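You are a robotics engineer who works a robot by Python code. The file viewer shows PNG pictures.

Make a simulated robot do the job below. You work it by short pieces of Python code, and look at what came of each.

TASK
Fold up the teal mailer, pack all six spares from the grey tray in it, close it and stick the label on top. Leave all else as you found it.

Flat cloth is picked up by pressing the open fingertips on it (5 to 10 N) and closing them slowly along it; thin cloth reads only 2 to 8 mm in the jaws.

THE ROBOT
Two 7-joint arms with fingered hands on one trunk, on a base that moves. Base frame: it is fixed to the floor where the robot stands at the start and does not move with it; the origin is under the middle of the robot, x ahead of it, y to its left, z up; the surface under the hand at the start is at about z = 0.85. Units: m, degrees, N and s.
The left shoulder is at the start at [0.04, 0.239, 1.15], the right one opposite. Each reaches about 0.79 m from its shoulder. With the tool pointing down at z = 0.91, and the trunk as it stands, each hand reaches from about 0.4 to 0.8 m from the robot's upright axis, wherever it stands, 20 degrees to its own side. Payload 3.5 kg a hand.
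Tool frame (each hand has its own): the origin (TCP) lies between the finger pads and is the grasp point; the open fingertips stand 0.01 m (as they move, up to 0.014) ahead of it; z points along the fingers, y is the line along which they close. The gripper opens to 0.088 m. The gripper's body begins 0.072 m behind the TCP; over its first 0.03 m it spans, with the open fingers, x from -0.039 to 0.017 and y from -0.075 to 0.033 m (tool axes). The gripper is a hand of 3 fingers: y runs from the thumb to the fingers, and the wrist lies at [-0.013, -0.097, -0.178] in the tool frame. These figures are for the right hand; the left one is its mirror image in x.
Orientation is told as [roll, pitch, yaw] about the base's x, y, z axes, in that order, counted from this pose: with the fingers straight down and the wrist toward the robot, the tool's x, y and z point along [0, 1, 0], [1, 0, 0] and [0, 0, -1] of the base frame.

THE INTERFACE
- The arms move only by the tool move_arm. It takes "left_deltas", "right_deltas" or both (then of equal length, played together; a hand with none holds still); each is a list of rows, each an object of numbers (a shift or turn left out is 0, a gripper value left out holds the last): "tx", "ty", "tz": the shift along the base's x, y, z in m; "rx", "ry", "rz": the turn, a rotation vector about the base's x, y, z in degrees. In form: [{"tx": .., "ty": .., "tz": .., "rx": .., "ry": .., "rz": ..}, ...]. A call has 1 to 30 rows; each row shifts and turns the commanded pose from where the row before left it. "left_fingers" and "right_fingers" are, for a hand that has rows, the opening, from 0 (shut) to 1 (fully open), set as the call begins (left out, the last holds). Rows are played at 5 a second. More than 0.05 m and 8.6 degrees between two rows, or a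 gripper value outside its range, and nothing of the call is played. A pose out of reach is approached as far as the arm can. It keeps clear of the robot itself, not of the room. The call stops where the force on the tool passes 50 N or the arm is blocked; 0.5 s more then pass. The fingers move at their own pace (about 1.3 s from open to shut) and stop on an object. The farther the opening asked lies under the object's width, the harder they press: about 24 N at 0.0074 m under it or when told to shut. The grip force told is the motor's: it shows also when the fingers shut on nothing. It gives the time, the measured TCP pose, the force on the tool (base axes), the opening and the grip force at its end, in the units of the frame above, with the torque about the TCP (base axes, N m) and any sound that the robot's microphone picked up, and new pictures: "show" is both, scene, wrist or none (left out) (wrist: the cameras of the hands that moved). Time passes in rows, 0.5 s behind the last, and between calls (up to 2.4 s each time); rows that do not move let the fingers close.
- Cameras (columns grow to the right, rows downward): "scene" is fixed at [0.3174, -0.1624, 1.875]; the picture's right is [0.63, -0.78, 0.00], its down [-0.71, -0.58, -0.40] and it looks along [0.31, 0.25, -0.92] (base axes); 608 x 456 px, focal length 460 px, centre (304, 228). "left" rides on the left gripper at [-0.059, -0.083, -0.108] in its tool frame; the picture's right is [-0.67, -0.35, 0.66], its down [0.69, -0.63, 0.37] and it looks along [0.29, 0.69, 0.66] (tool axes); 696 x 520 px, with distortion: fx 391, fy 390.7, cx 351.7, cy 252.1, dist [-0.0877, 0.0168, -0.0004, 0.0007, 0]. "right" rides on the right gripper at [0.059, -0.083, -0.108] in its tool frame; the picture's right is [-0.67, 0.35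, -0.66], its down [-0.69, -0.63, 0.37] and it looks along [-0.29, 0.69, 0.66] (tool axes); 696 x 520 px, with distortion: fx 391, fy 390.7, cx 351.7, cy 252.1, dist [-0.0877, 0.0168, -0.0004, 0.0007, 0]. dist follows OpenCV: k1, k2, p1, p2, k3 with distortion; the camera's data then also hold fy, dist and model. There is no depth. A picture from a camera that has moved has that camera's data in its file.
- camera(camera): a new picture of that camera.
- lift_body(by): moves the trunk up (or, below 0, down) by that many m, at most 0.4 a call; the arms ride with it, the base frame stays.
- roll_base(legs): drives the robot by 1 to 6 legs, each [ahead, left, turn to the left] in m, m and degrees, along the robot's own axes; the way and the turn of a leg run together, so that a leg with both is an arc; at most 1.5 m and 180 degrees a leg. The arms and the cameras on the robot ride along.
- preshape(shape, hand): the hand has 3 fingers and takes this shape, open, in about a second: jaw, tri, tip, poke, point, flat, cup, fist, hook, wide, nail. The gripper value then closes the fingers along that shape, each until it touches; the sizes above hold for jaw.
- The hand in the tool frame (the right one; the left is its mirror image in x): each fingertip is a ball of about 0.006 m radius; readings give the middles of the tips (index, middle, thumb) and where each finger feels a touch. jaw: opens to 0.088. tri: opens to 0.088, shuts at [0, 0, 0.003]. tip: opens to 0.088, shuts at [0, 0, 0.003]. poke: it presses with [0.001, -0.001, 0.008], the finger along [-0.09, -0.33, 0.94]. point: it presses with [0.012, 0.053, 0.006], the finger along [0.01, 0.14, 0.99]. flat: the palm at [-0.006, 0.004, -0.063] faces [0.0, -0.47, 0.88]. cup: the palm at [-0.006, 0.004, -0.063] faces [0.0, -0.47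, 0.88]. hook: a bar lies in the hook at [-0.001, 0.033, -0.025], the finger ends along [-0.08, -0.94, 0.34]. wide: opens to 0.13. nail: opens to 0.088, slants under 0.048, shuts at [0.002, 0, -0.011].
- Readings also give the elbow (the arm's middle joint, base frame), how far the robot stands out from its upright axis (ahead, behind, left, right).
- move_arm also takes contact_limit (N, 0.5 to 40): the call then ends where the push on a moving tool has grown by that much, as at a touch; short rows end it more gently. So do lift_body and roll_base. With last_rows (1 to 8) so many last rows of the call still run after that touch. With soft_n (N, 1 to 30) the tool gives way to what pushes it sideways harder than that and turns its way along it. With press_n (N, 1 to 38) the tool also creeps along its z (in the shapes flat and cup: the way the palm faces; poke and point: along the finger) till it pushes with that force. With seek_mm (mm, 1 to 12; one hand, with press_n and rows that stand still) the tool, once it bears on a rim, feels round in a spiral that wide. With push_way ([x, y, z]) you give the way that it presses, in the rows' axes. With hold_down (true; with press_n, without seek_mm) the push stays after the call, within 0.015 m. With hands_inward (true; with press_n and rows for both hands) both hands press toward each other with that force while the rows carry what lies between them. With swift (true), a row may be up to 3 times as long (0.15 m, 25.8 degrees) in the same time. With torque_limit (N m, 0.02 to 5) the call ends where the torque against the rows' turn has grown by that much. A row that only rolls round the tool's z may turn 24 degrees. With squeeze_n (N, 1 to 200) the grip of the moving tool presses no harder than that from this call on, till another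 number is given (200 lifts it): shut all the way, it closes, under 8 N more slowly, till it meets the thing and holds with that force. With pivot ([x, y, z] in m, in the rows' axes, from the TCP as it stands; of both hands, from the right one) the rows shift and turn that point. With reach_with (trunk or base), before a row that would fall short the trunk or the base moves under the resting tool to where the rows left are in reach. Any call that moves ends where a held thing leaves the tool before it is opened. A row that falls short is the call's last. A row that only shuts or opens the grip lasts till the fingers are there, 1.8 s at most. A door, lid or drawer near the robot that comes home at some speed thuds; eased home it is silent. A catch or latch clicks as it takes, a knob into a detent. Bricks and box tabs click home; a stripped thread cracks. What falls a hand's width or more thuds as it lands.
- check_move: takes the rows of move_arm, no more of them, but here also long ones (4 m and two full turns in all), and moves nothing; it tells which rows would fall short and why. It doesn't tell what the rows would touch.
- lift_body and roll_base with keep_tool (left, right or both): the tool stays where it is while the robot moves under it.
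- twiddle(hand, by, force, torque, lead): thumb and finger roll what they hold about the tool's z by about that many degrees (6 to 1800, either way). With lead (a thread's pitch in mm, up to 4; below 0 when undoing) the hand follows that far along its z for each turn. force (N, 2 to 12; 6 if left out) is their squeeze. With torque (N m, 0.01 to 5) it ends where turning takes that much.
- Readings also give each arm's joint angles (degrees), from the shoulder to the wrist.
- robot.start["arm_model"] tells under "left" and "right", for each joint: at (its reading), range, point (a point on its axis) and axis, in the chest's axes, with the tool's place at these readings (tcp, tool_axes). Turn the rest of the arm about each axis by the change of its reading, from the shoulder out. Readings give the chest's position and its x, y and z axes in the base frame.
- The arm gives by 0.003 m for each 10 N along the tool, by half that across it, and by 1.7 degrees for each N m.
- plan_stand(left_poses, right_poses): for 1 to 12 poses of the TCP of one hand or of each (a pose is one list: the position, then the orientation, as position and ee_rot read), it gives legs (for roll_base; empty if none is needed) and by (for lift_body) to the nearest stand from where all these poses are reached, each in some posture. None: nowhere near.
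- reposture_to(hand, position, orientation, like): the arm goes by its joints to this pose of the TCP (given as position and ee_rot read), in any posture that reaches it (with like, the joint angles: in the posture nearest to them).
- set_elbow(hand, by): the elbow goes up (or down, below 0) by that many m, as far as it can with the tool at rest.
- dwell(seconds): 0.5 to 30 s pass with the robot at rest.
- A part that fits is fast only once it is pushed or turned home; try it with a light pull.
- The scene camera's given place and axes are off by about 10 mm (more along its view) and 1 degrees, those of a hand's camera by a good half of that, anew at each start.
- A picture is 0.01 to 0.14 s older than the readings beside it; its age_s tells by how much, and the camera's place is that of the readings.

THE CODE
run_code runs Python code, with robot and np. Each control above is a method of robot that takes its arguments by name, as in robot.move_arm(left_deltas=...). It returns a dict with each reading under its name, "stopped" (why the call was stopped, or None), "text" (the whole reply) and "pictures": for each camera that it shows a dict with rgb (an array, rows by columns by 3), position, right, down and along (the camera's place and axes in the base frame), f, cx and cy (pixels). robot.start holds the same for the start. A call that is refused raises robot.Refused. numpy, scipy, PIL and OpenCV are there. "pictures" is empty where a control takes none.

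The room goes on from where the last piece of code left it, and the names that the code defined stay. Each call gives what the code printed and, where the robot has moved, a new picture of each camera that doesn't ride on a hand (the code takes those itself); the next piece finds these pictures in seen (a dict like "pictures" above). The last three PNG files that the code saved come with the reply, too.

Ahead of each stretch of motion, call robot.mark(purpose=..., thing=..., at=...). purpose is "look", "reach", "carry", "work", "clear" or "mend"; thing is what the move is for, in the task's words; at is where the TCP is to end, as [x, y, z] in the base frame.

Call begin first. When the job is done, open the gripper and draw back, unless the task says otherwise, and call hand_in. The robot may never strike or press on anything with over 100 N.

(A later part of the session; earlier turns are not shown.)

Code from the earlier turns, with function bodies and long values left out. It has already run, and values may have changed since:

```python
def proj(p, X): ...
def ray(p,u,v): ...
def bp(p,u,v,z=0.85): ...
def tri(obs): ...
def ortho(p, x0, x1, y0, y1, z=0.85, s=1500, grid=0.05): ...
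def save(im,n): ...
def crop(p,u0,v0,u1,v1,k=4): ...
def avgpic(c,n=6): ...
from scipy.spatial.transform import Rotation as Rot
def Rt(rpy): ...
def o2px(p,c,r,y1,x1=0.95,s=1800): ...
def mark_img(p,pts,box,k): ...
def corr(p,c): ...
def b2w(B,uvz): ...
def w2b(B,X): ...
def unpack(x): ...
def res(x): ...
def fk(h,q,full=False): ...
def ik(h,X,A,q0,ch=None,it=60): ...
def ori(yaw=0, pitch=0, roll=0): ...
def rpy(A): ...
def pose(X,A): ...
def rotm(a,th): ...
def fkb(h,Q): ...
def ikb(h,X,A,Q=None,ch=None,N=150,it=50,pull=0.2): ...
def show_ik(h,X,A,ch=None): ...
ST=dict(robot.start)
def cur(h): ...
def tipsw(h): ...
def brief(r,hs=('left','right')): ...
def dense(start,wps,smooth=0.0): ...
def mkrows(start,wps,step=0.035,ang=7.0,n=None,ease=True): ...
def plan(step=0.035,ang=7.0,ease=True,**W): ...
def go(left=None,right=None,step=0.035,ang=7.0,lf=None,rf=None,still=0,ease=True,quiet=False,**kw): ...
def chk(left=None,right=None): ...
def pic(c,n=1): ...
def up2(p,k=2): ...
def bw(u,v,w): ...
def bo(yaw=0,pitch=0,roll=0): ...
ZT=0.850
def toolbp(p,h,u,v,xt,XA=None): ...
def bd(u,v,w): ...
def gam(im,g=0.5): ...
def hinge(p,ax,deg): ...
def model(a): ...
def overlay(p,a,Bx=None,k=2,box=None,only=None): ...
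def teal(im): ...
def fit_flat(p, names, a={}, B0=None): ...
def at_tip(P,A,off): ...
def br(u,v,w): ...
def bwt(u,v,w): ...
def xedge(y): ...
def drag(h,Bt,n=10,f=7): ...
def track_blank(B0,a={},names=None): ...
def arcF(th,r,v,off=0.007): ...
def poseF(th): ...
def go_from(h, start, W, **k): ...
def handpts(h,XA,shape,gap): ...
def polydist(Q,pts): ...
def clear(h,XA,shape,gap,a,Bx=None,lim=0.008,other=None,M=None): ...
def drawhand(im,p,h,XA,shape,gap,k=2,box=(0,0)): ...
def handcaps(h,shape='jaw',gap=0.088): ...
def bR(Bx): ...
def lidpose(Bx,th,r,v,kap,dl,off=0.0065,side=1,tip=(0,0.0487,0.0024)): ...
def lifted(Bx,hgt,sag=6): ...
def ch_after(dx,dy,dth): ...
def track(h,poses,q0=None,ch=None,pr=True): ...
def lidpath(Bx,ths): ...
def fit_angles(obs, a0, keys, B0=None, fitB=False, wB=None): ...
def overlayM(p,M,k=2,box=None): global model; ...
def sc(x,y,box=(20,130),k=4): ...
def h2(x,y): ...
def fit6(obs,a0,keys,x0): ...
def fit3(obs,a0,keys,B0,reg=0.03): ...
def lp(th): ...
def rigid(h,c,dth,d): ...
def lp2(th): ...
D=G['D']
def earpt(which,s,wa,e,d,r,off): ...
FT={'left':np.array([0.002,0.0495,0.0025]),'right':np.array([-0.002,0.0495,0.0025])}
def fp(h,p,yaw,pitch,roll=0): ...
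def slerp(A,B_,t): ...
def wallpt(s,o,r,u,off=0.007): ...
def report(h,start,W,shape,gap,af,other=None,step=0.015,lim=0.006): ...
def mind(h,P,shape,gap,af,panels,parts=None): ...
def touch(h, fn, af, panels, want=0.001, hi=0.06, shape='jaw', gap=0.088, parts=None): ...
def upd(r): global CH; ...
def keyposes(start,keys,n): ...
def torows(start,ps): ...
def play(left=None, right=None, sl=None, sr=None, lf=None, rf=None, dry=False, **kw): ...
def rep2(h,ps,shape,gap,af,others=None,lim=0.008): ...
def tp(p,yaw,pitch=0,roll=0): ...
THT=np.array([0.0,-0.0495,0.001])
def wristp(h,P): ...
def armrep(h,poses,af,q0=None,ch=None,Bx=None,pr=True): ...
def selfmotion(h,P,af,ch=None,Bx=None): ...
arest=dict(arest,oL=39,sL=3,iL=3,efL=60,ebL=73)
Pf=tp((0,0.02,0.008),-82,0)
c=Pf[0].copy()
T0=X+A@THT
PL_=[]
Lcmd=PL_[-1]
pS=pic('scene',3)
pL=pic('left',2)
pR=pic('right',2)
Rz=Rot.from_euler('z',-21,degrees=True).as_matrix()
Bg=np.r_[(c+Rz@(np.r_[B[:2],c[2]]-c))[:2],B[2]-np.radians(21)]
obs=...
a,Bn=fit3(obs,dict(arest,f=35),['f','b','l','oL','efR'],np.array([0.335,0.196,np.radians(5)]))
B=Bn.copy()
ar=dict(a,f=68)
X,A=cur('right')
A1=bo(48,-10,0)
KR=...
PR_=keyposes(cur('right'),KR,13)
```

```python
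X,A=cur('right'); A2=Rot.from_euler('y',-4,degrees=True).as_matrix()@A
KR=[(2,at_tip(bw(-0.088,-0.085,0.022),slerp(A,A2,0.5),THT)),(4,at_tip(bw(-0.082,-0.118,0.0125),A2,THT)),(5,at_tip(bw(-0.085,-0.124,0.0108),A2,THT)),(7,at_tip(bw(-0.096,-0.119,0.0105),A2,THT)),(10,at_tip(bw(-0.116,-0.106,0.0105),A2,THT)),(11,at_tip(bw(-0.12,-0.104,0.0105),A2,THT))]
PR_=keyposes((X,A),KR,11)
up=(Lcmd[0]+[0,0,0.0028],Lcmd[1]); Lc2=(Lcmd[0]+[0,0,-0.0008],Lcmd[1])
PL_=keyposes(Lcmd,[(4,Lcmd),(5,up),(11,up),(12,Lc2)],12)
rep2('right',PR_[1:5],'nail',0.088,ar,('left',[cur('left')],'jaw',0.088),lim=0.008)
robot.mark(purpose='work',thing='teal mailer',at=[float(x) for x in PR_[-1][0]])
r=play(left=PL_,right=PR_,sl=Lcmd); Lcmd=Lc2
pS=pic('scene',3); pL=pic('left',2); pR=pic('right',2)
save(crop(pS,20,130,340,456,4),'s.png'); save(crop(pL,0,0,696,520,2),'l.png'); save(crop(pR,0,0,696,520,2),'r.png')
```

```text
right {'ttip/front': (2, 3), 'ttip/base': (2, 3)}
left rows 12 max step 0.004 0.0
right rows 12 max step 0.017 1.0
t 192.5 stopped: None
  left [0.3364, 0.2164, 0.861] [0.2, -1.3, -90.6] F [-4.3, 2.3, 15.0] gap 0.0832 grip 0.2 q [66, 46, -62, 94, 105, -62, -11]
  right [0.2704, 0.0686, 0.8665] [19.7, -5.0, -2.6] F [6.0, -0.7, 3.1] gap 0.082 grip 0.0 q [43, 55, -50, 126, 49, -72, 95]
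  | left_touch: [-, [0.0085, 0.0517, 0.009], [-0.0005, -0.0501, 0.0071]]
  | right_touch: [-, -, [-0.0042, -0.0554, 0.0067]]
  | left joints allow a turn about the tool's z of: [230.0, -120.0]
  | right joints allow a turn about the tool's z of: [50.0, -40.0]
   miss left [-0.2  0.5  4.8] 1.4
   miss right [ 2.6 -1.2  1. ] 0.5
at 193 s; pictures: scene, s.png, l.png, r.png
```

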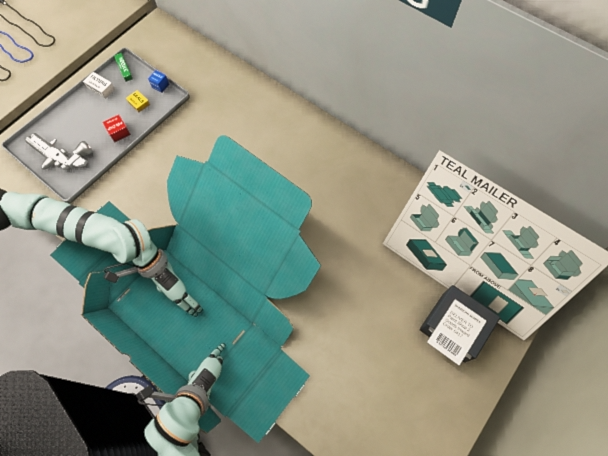

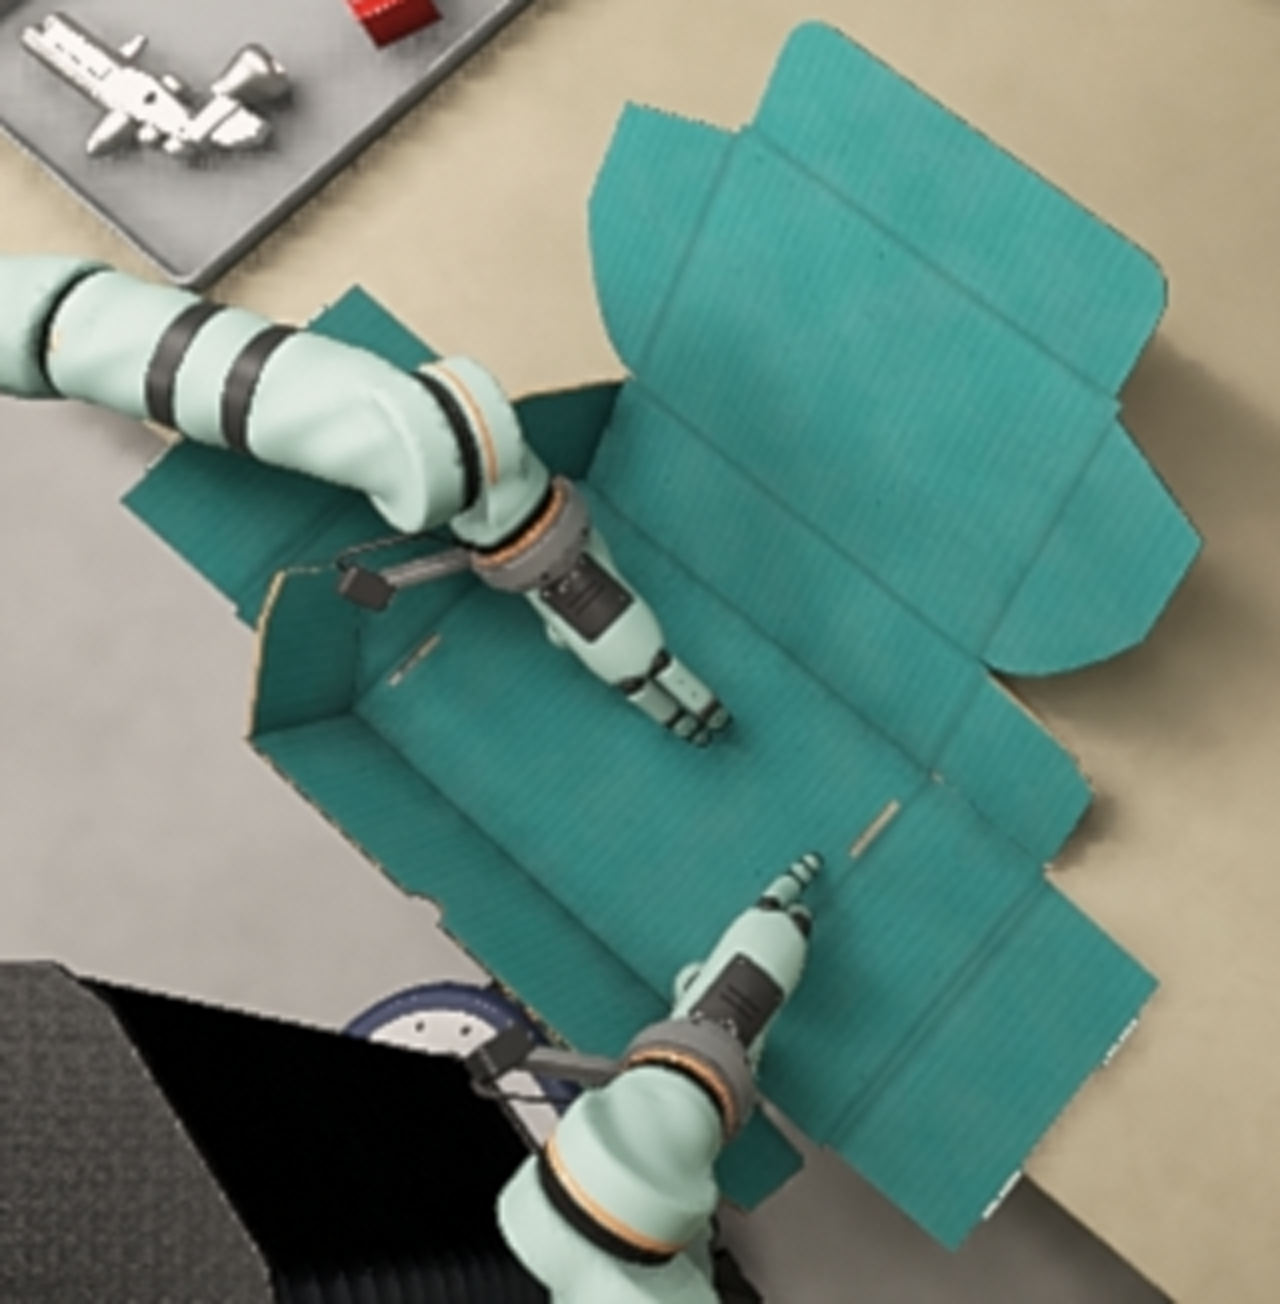

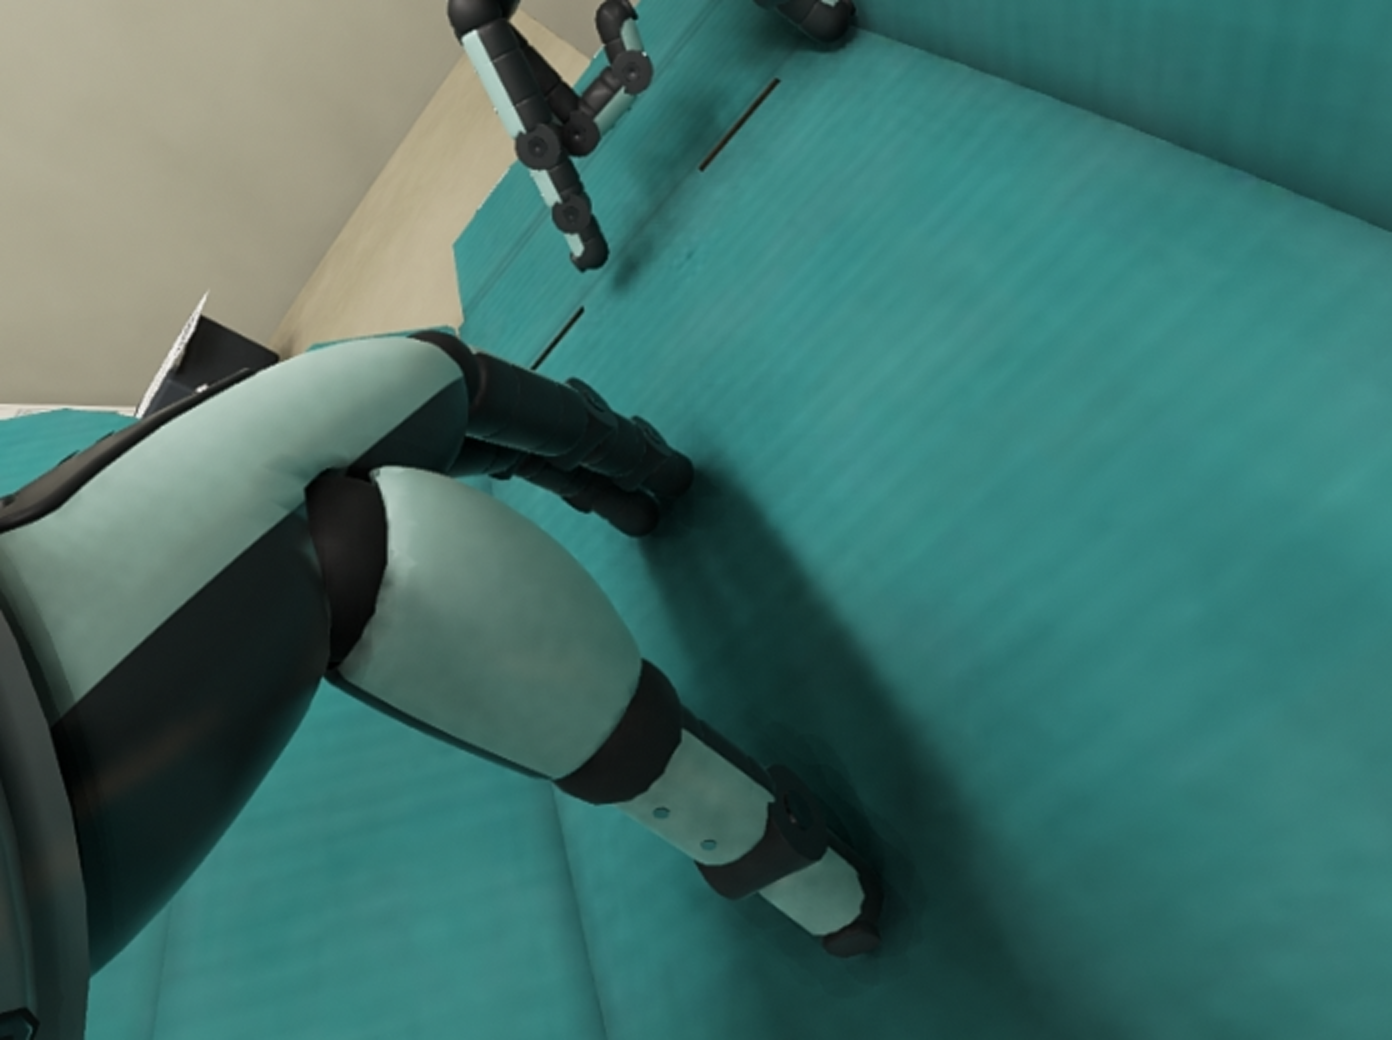

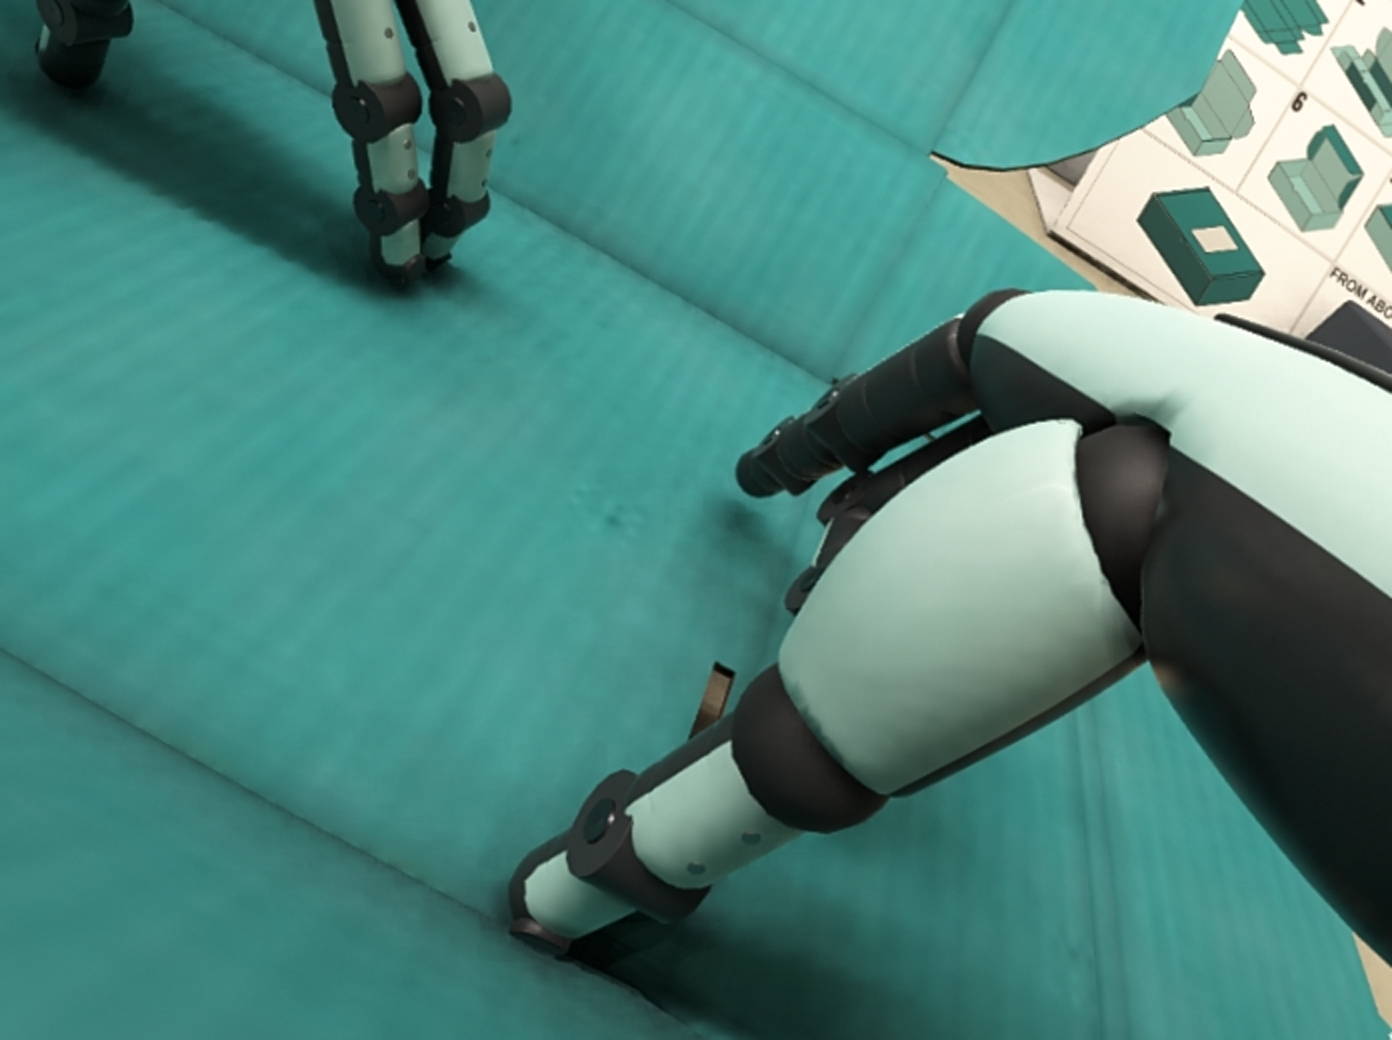

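```python
obs=[(pS,'iR',2,sc(1160,984)),(pS,'iR',1,sc(954,1251)),(pS,'dL',5,sc(630,101)),(pS,'dR',5,sc(1204,542)),(pS,'lid',1,sc(1119,405)),(pS,'iL',1,sc(122,499)),(pS,'iL',2,sc(358,284)),(pS,'front',5,sc(250,738)),(pS,'base',3,sc(355,711)),(pL,'iR',2,h2(454,244)),(pS,'efR',2,sc(750,1210)),(pS,'efL',2,sc(281,573)),(pR,'lid',0,h2(931,153))]
a,Bn=fit3(obs,dict(a,f=57),['f','b','l','oL','efR','efL'],np.array([0.315,0.196,np.radians(0)]))
B=Bn.copy()
print(w2b(B,tipsw('left'))-[0,0,ZT], w2b(B,tipsw('right'))-[0,0,ZT])
for v in (0.139,0,-0.139,-0.225,-0.31):
    P=b2w(B,[-D,v,0]); print(v,P.round(3),'overhang',round((xedge(P[1])-P[0])*1000))
ar=dict(a,f=66)
X,A=cur('right'); A1=bo(42,-8,0); print(w2b(B,X)-[0,0,ZT])
KR=[(2,(bw(-0.018,-0.128,0.032),A)),(4,(bw(0.005,-0.16,0.052),slerp(A,A1,0.22))),(7,(bw(0.05,-0.235,0.075),slerp(A,A1,0.62))),(9,fp('right',(0.13,-0.247,0.074),40,-7)),(11,fp('right',(0.168,-0.232,0.056),42,-8)),(12,fp('right',(0.174,-0.218,0.046),42,-8))]
PR_=keyposes(cur('right'),KR,12)
rep2('right',PR_[1:],'nail',0.088,ar,('left',[cur('left')],'jaw',0.088),lim=0.015); rep2('right',PR_[-1:],'jaw',0.088,ar,lim=0.02)
q=armrep('right',[k[1] for k in KR],ar)
play(right=PR_,dry=True)
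Wb=[fp('right',(0.16,-0.2,0.038),44,-8),fp('right',(0.14,-0.2,0.04),47,-8)]
for e in (20,50,75,100,125,145,162):
    b=47+13*np.cos(np.radians(e)); yaw=np.interp(e,[0,160],[48,88]); rr=np.interp(e,[20,100],[0.045,0.034])
    P,off,d=touch('right',lambda off:fp('right',earpt('b',-1,b,e,0.06,rr,off),yaw,-8),dict(ar,b=b,ebR=e),['ebR'],hi=0.045); Wb.append(P)
    print(e,round(b),round(off,3),d[1],d[2],(w2b(B,P[0]+P[1]@FT['right'])-[0,0,ZT]).round(3),clear('right',P,'jaw',0.088,dict(ar,b=b,ebR=e),lim=0.01,other=('left',cur('left'),'jaw',0.088)))
q=armrep('right',Wb,ar,q0=q)
```

```text
[0.3063 0.1963] -0.29 {'f': 60.9, 'b': 48.1, 'l': -5.3, 'efL': 57.1, 'efR': -6.8, 'ebL': 73, 'oL': 32.9, 'sL': 3, 'iL': 3} res [0.7 1.4 1.7 0.7 0.6 0.8 0.5 0.1 0.8 0.1 0.3 0.1 0.9]
[[ 0.02431818 -0.02804335  0.01027743]
 [ 0.03850917 -0.03034232  0.00937716]
 [ 0.03055272  0.07002632  0.00927138]] [[ 0.01253137 -0.1290553   0.01828774]
 [-0.04258464 -0.14786257  0.05161629]
 [-0.08410108 -0.12508181  0.00963734]]
0.139 [0.216 0.336 0.   ] overhang 46
0 [0.215 0.197 0.   ] overhang 49
-0.139 [0.214 0.058 0.   ] overhang 53
-0.225 [ 0.214 -0.028  0.   ] overhang 55
-0.31 [ 0.214 -0.113  0.   ] overhang 57
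[-0.03528602 -0.12787166  0.0165    ]
   right {}
   right {}
   [0.288 0.068 0.882] [ 47  54 -50 123  53 -73  94] err 0.0 mar 21 elb [ 0.   -0.23  1.02] efR 73 table 164
   [0.311 0.036 0.902] [ 51  60 -50 117  63 -62  74] err 0.0 mar 27 elb [ 0.   -0.25  1.05] efR 101 table 173
   [ 0.355 -0.039  0.925] [ 59  67 -53 100  92 -49  24] err 0.0 mar 44 elb [ 0.01 -0.26  1.1 ] efR 172 table 188
   [ 0.396 -0.081  0.92 ] [ 63  61 -51  81 111 -57 -11] err 0.0 mar 53 elb [ 0.04 -0.24  1.09] iR 195 table 190
   [ 0.435 -0.068  0.902] [ 65  51 -49  67 113 -60 -20] err 0.0 mar 51 elb [ 0.07 -0.2   1.07] iR 172 table 169
   [ 0.441 -0.054  0.892] [ 65  48 -49  66 110 -59 -19] err 0.0 mar 54 elb [ 0.08 -0.19  1.07] iR 160 table 159
right rows 12 max step 0.03 8.0
every row is in reach
right fingertips at the last pose, as now bent (base frame): [[0.475, -0.021, 0.895], [0.438, -0.064, 0.929], [0.403, -0.085, 0.881]]
20 59 0.039 idx [ 0.111 -0.215  0.074] [ 0.128 -0.208  0.031] {'idx/ebR': 1}
50 55 0.024 idx [ 0.076 -0.202  0.091] [ 0.089 -0.195  0.052] {'idx/ebR': 1, 'itip/ebR': 9}
75 50 0.012 idx [ 0.064 -0.168  0.096] [ 0.073 -0.165  0.065] {'idx/ebR': 0, 'itip/ebR': 2, 'mtip/ebR': 3, 'mid/ebR': 1}
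100 45 0.012 mid [ 0.082 -0.135  0.08 ] [ 0.072 -0.139  0.068] {'idx/ebR': 8, 'itip/ebR': 4, 'mtip/ebR': 2, 'mid/ebR': 1}
125 40 0.01 mid [ 0.092 -0.106  0.077] [ 0.082 -0.112  0.065] {'itip/ebR': 5, 'mtip/ebR': 1, 'mid/ebR': 0}
145 36 0.01 mtip [ 0.1   -0.095  0.055] [ 0.093 -0.095  0.055] {'itip/ebR': 7, 'mtip/ebR': 0, 'mid/ebR': 3}
162 35 0.011 mtip [ 0.11  -0.084  0.044] [ 0.103 -0.084  0.044] {'itip/ebR': 9, 'mtip/ebR': 0, 'mid/ebR': 6}
   [ 0.428 -0.037  0.884] [ 63  48 -48  70 108 -59 -18] err 0.0 mar 56 elb [ 0.07 -0.2   1.06] iR 150 table 151
   [ 0.41  -0.039  0.886] [ 61  50 -47  74 110 -60 -19] err 0.0 mar 54 elb [ 0.06 -0.21  1.05] iR 153 table 153
   [ 0.402 -0.05   0.877] [ 59  49 -44  71 116 -66 -28] err 0.0 mar 48 elb [ 0.06 -0.21  1.05] iR 147 table 145
   [ 0.368 -0.041  0.898] [ 57  53 -41  79 121 -72 -28] err 0.0 mar 43 elb [ 0.04 -0.22  1.05] iR 167 table 164
   [ 0.357 -0.014  0.91 ] [ 58  52 -41  82 123 -76 -28] err 0.0 mar 41 elb [ 0.05 -0.22  1.05] efR 168 table 174
   [0.361 0.01  0.914] [ 61  48 -41  78 125 -81 -31] err 0.0 mar 39 elb [ 0.07 -0.2   1.05] efR 159 table 174
   [0.377 0.036 0.911] [ 64  41 -41  70 127 -87 -35] err 0.0 mar 37 elb [ 0.09 -0.17  1.05] efR 143 table 169
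   [0.392 0.052 0.901] [ 68  34 -41  59 128 -93 -40] err 0.0 mar 36 elb [ 0.11 -0.14  1.05] dR 119 table 162
   [0.405 0.062 0.89 ] [ 70  28 -39  48 128 -97 -46] err 0.0 mar 36 elb [ 0.13 -0.1   1.05] dR 94 table 157
at 193 s; pictures: scene
```

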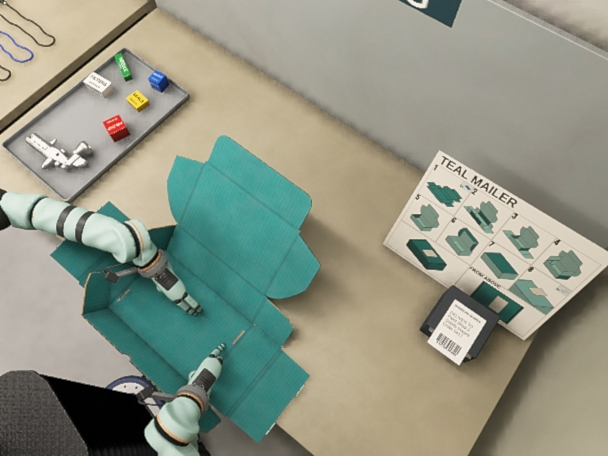

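```python
X,A=cur('right'); A1=bo(54,-8,0)
KR=[(2,(bw(-0.018,-0.128,0.032),A)),(4,(bw(0.005,-0.16,0.052),slerp(A,A1,0.2))),(7,(bw(0.05,-0.235,0.075),slerp(A,A1,0.55))),(10,fp('right',(0.128,-0.247,0.074),48,-7)),(12,fp('right',(0.165,-0.23,0.056),54,-8)),(13,fp('right',(0.172,-0.214,0.046),54,-8))]
PR_=keyposes(cur('right'),KR,13)
rep2('right',PR_[1:],'nail',0.088,dict(ar,b=45,l=-2),('left',[cur('left')],'jaw',0.088),lim=0.015); rep2('right',PR_[-1:],'jaw',0.088,dict(ar,b=45,l=-2),lim=0.02)
robot.mark(purpose='reach',thing='back right ear of the teal mailer',at=[float(x) for x in PR_[-1][0]])
r=play(right=PR_)
r=upd(robot.preshape(shape='jaw',hand='right')); brief(r)
pS=pic('scene',3); pL=pic('left',2); pR=pic('right',2)
save(overlay(pS,ar,B,4,(20,130,340,456)),'s.png'); save(overlay(pL,ar,B,2),'l.png'); save(overlay(pR,ar,B,2),'r.png')
```

```text
right {}
   right {'idx/ebR': (16, 0), 'itip/ebR': (17, 0)}
right rows 13 max step 0.03 6.8
t 196.3 stopped: None
  right [0.4461, -0.0567, 0.8886] [0.1, -8.0, 53.6] F [-0.1, -0.5, 0.4] gap 0.0816 grip 0.1 q [68, 44, -47, 53, 124, -70, -37]
  | left_touch: [-, [0.0078, 0.0532, 0.0083], [0.0002, -0.0512, 0.0078]]
  | right joints allow a turn about the tool's z of: [160.0, -20.0]
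   miss right [-0.3  0.5 -3. ] 0.1
t 197.2 stopped: None
  left [0.3363, 0.2167, 0.8612] [0.2, -1.4, -90.6] F [-4.1, 2.9, 14.9] gap 0.0771 grip 0.0 q [66, 46, -62, 94, 105, -62, -11]
  right [0.4464, -0.0563, 0.889] [0.1, -8.0, 53.6] F [0.0, 0.4, 0.4] gap 0.0794 grip 0.1 q [68, 43, -47, 53, 124, -70, -37]
  | left_touch: [-, [0.0079, 0.0532, 0.0101], -]
at 197 s; pictures: scene, s.png, l.png, r.png
```

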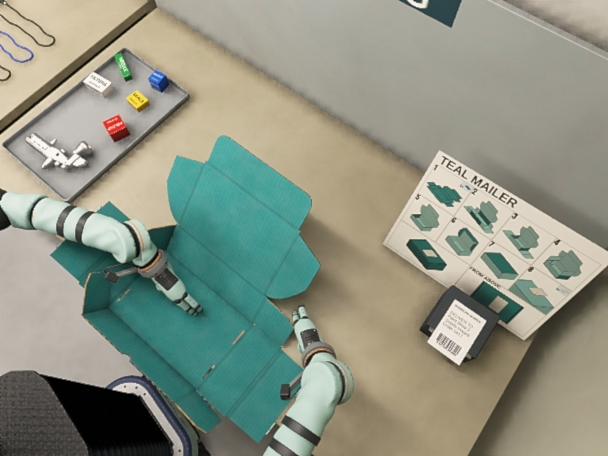

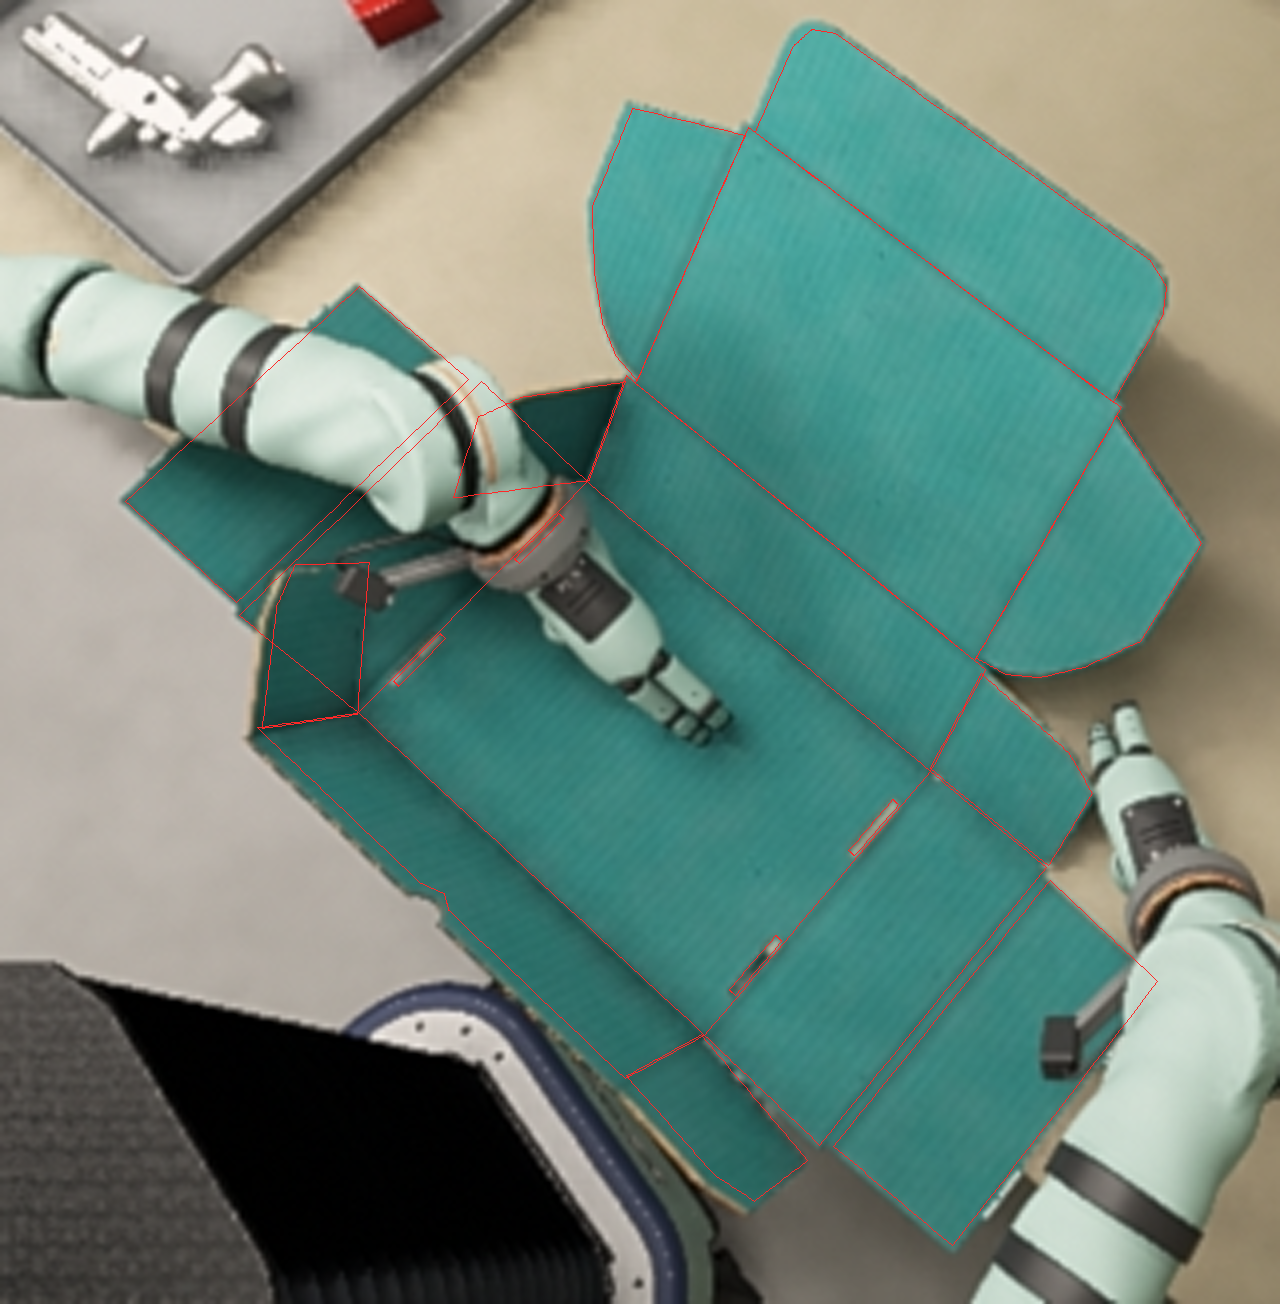

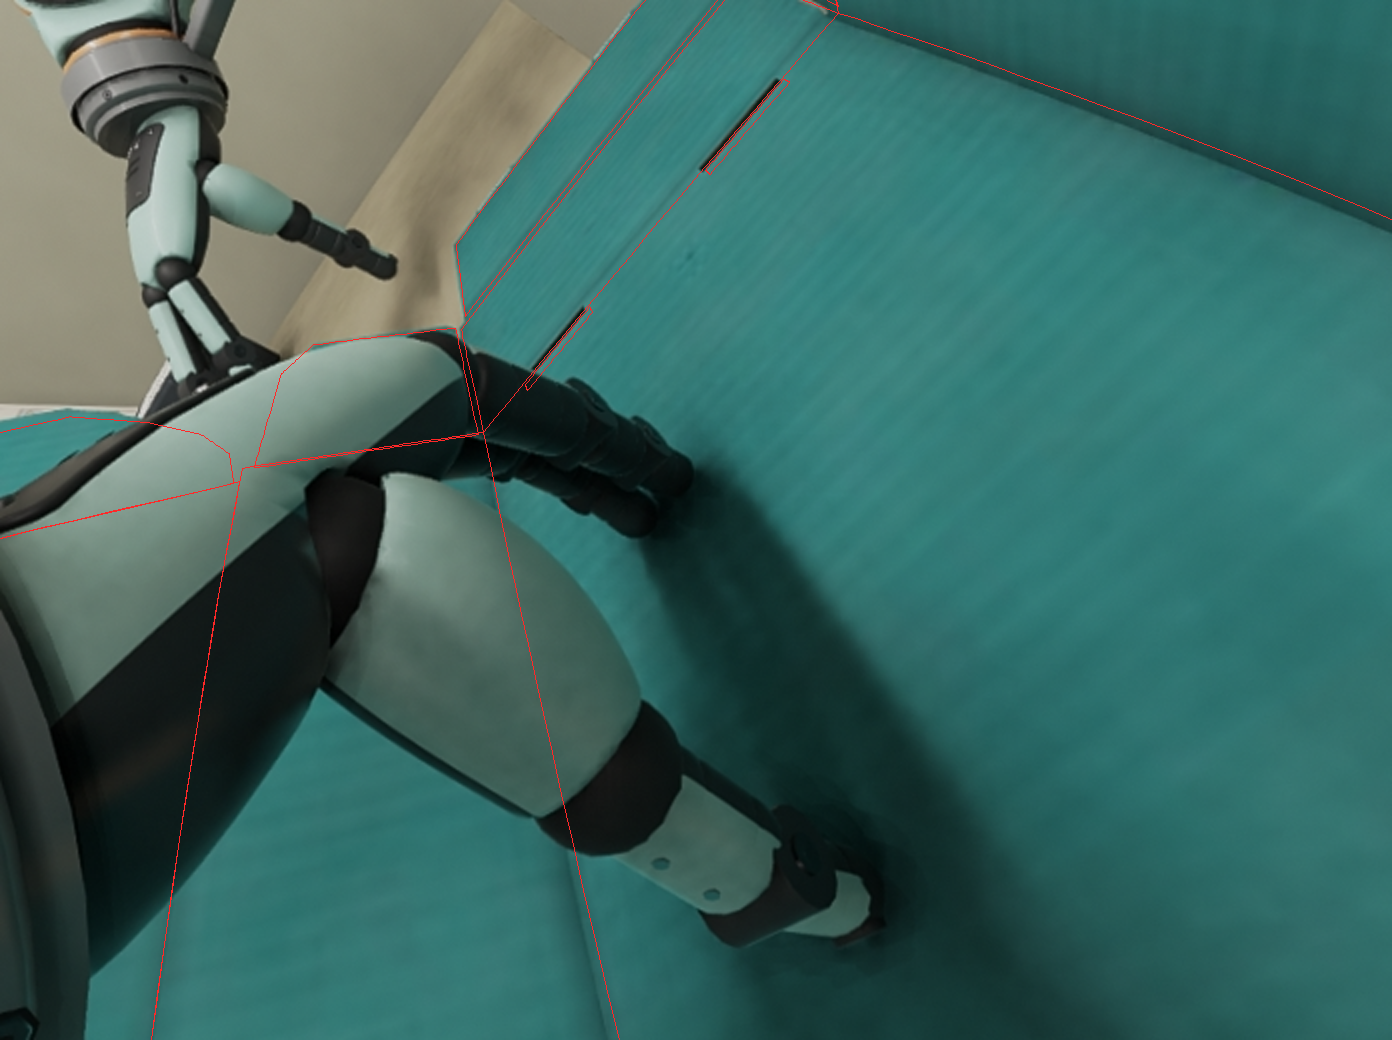

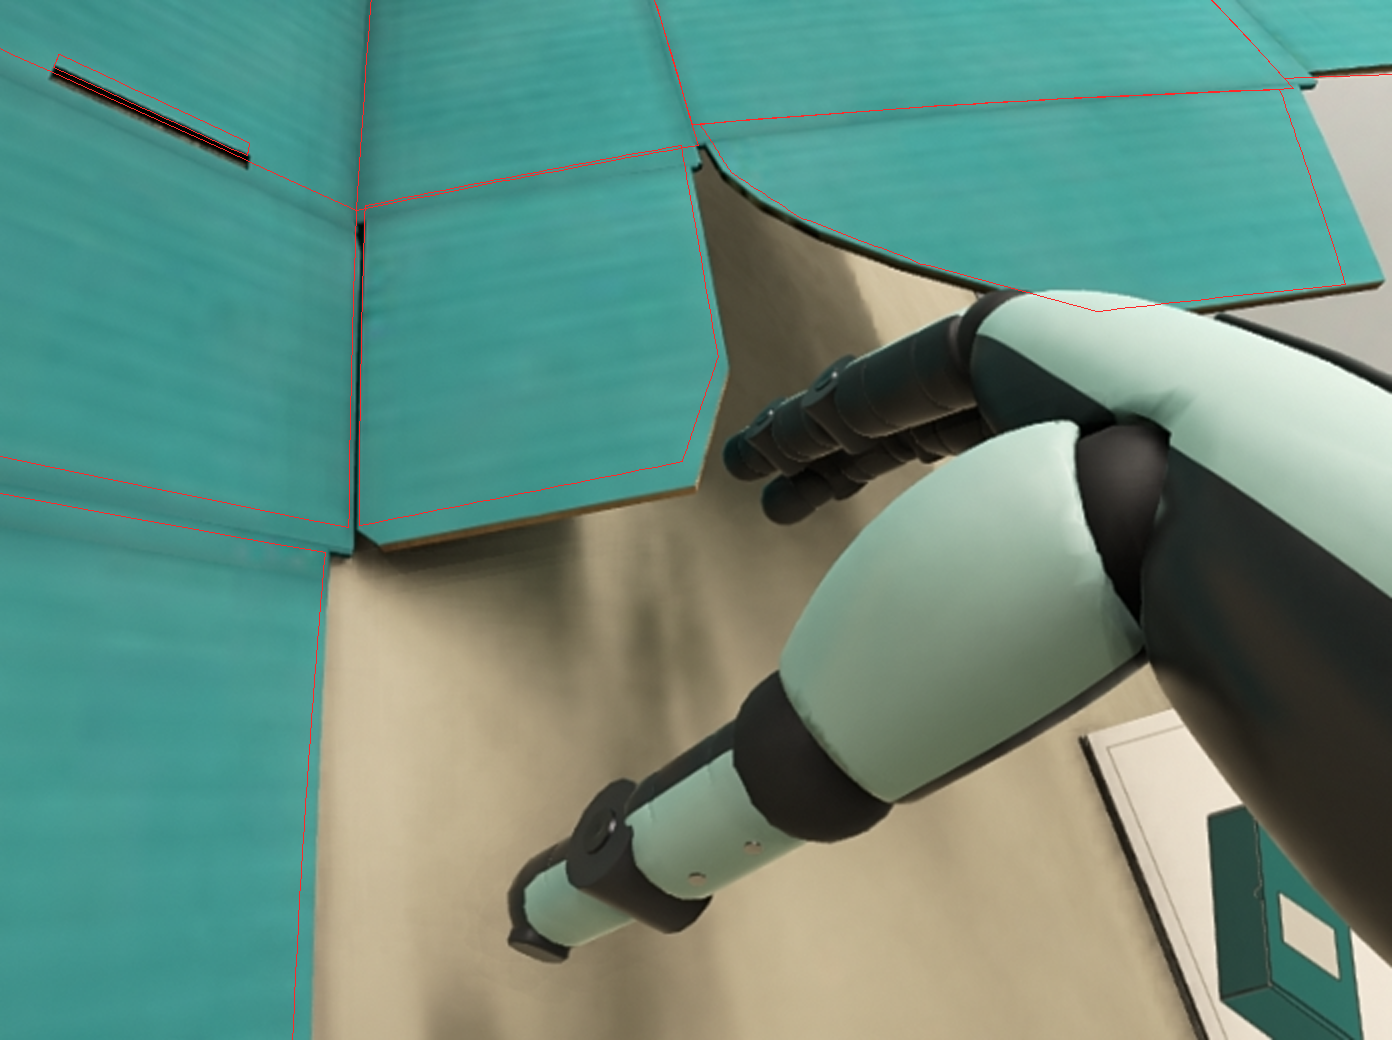

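```python
obs=[(pR,'ebR',2,h2(695,486)),(pR,'ebR',3,h2(728,370)),(pR,'oR',2,h2(352,556)),(pR,'iR',3,h2(330,582)),(pR,'dR',5,h2(1383,281)),(pR,'base',1,h2(358,226)),(pS,'iL',1,sc(122,499)),(pS,'iL',2,sc(358,284)),(pS,'front',5,sc(250,738))]
aR,BR=fit3(obs,dict(a,f=61),['f','b','l','oL'],B)
Bs=B.copy(); B=(B+BR)/2; ar=dict(a,f=61,b=47,l=-3)
Wb=[fp('right',(0.16,-0.198,0.04),55,-8),fp('right',(0.14,-0.195,0.04),57,-8)]
for e in (22,50,75,100,125,150):
    b=47+11*np.cos(np.radians(e)); yaw=np.interp(e,[0,150],[57,86]); rr=np.interp(e,[20,100],[0.045,0.034])
    P,off,d=touch('right',lambda off:fp('right',earpt('b',-1,b,e,np.interp(e,[20,100],[0.054,0.06]),rr,off),yaw,-8),dict(ar,b=b,ebR=e),['ebR'],hi=0.045); Wb.append(P)
    print(e,round(b),round(off,3),d[1],d[2],(w2b(B,P[0]+P[1]@FT['right'])-[0,0,ZT]).round(3),clear('right',P,'jaw',0.088,dict(ar,b=b,ebR=e),lim=0.01,other=('left',cur('left'),'jaw',0.088)))
for b in (47,55): report('right',cur('right'),Wb[:2],'jaw',0.088,dict(ar,b=b),step=0.005,lim=0.01)
Wh=[fp('right',(0.072,-0.105,0.075),86,-8),fp('right',(0.055,-0.108,0.105),86,-6),fp('right',(0.055,-0.108,0.12),87,-3)]
for e in (110,95,75): report('right',Wh[1],Wh[1:],'jaw',0.088,dict(ar,b=44,ebR=e),other=('left',cur('left'),'jaw',0.088),lim=0.015)
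q=armrep('right',Wb+Wh,ar)
```

```text
[0.3074 0.1921] -0.31 {'f': 60.6, 'b': 48.4, 'l': -2.9, 'efL': 57.1, 'efR': -6.8, 'ebL': 73, 'oL': 32.0, 'sL': 3, 'iL': 3} res [0.8 0.7 1.1 1.1 0.7 0.3 2.5 1.8 1.7]
22 57 0.039 idx [ 0.111 -0.215  0.077] [ 0.129 -0.203  0.03 ] {'idx/ebR': 1, 'ttip/iR': 9}
50 54 0.023 idx [ 0.08 -0.2   0.09] [ 0.092 -0.192  0.051] {'idx/ebR': 0, 'itip/ebR': 8, 'mid/ebR': 8}
75 50 0.012 mid [ 0.086 -0.164  0.097] [ 0.075 -0.165  0.064] {'idx/ebR': 1, 'itip/ebR': 2, 'mtip/ebR': 2, 'mid/ebR': 0}
100 45 0.012 mid [ 0.081 -0.135  0.08 ] [ 0.072 -0.139  0.068] {'idx/ebR': 8, 'itip/ebR': 5, 'mtip/ebR': 1, 'mid/ebR': 0}
125 41 0.011 mid [ 0.09  -0.107  0.077] [ 0.081 -0.113  0.065] {'itip/ebR': 6, 'mtip/ebR': 2, 'mid/ebR': 1}
150 37 0.011 mtip [ 0.101 -0.091  0.053] [ 0.094 -0.092  0.053] {'itip/ebR': 8, 'mtip/ebR': 1, 'mid/ebR': 4}
  rows 8 {'idx/ebR': (-6, 6), 'itip/ebR': (-6, 7), 'mtip/ebR': (3, 7), 'mid/ebR': (1, 7)}
  rows 8 {'idx/ebR': (-7, 7), 'itip/ebR': (-2, 7), 'mid/ebR': (9, 7)}
  rows 2 {'mtip/ebR': (12, 0)}
  rows 2 {}
  rows 2 {}
   [ 0.436 -0.044  0.886] [ 66  44 -46  57 121 -70 -35] err 0.0 mar 43 elb [ 0.09 -0.18  1.06] iR 155 table 153
   [ 0.417 -0.042  0.886] [ 63  46 -45  63 121 -70 -33] err 0.0 mar 43 elb [ 0.08 -0.19  1.05] iR 155 table 153
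   [ 0.409 -0.051  0.876] [ 62  45 -42  60 124 -76 -39] err 0.0 mar 40 elb [ 0.08 -0.19  1.05] iR 148 table 143
   [ 0.377 -0.042  0.896] [ 59  49 -40  71 126 -79 -35] err 0.0 mar 38 elb [ 0.06 -0.21  1.05] iR 167 table 162
   [ 0.363 -0.017  0.909] [ 59  49 -40  76 127 -82 -33] err 0.0 mar 37 elb [ 0.06 -0.2   1.05] efR 169 table 171
   [0.364 0.007 0.914] [ 61  46 -40  74 128 -86 -33] err 0.0 mar 36 elb [ 0.07 -0.19  1.05] efR 159 table 173
   [0.377 0.033 0.911] [ 65  40 -40  68 128 -90 -36] err 0.0 mar 36 elb [ 0.09 -0.16  1.05] efR 144 table 168
   [0.395 0.053 0.899] [ 68  32 -39  56 129 -95 -42] err 0.0 mar 35 elb [ 0.12 -0.13  1.05] dR 112 table 160
   [0.373 0.04  0.921] [ 65  38 -37  66 130 -97 -36] err 0.0 mar 34 elb [ 0.1  -0.15  1.05] efR 142 table 172
   [0.356 0.037 0.952] [ 66  42 -37  74 131 -99 -28] err 0.0 mar 33 elb [ 0.09 -0.17  1.06] efR 163 table 198
   [0.356 0.037 0.97 ] [  69   42  -38   74  132 -103  -25] err 0.0 mar 32 elb [ 0.1  -0.17  1.07] efR 175 table 214
at 197 s; pictures: none, as the robot has not moved
```

```python
Wb[2]=fp('right',(0.122,-0.2,0.041),60,-8)
Wb=Wb[:1]+Wb[1:]
robot.mark(purpose='work',thing='back right ear of the teal mailer',at=[float(x) for x in Wb[-1][0]])
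r=go(right=Wb,step=0.016,ang=8); Rcmd=Wb[-1]
pS=pic('scene',3); pL=pic('left',2); pR=pic('right',2)
a2=dict(ar,b=38,ebR=150)
save(overlay(pS,a2,B,4,(20,130,340,456)),'s.png'); save(overlay(pR,a2,B,2),'r.png')
```

```text
t 200.6 stopped: None
  right [0.3943, 0.0541, 0.8992] [0.1, -8.0, 86.0] F [-0.4, -1.2, 0.7] gap 0.0824 grip 0.0 q [71, 36, -48, 58, 134, -90, -45]
  | left_touch: [-, [0.0074, 0.053, 0.0093], [-0.0037, -0.0513, 0.0072]]
  | right_touch: [-, [-0.0112, 0.0536, 0.0088], -]
  | right joints allow a turn about the tool's z of: [190.0, -30.0]
   miss right [-0.5  1.   0.6] 0.3
at 201 s; pictures: scene, s.png, r.png
```

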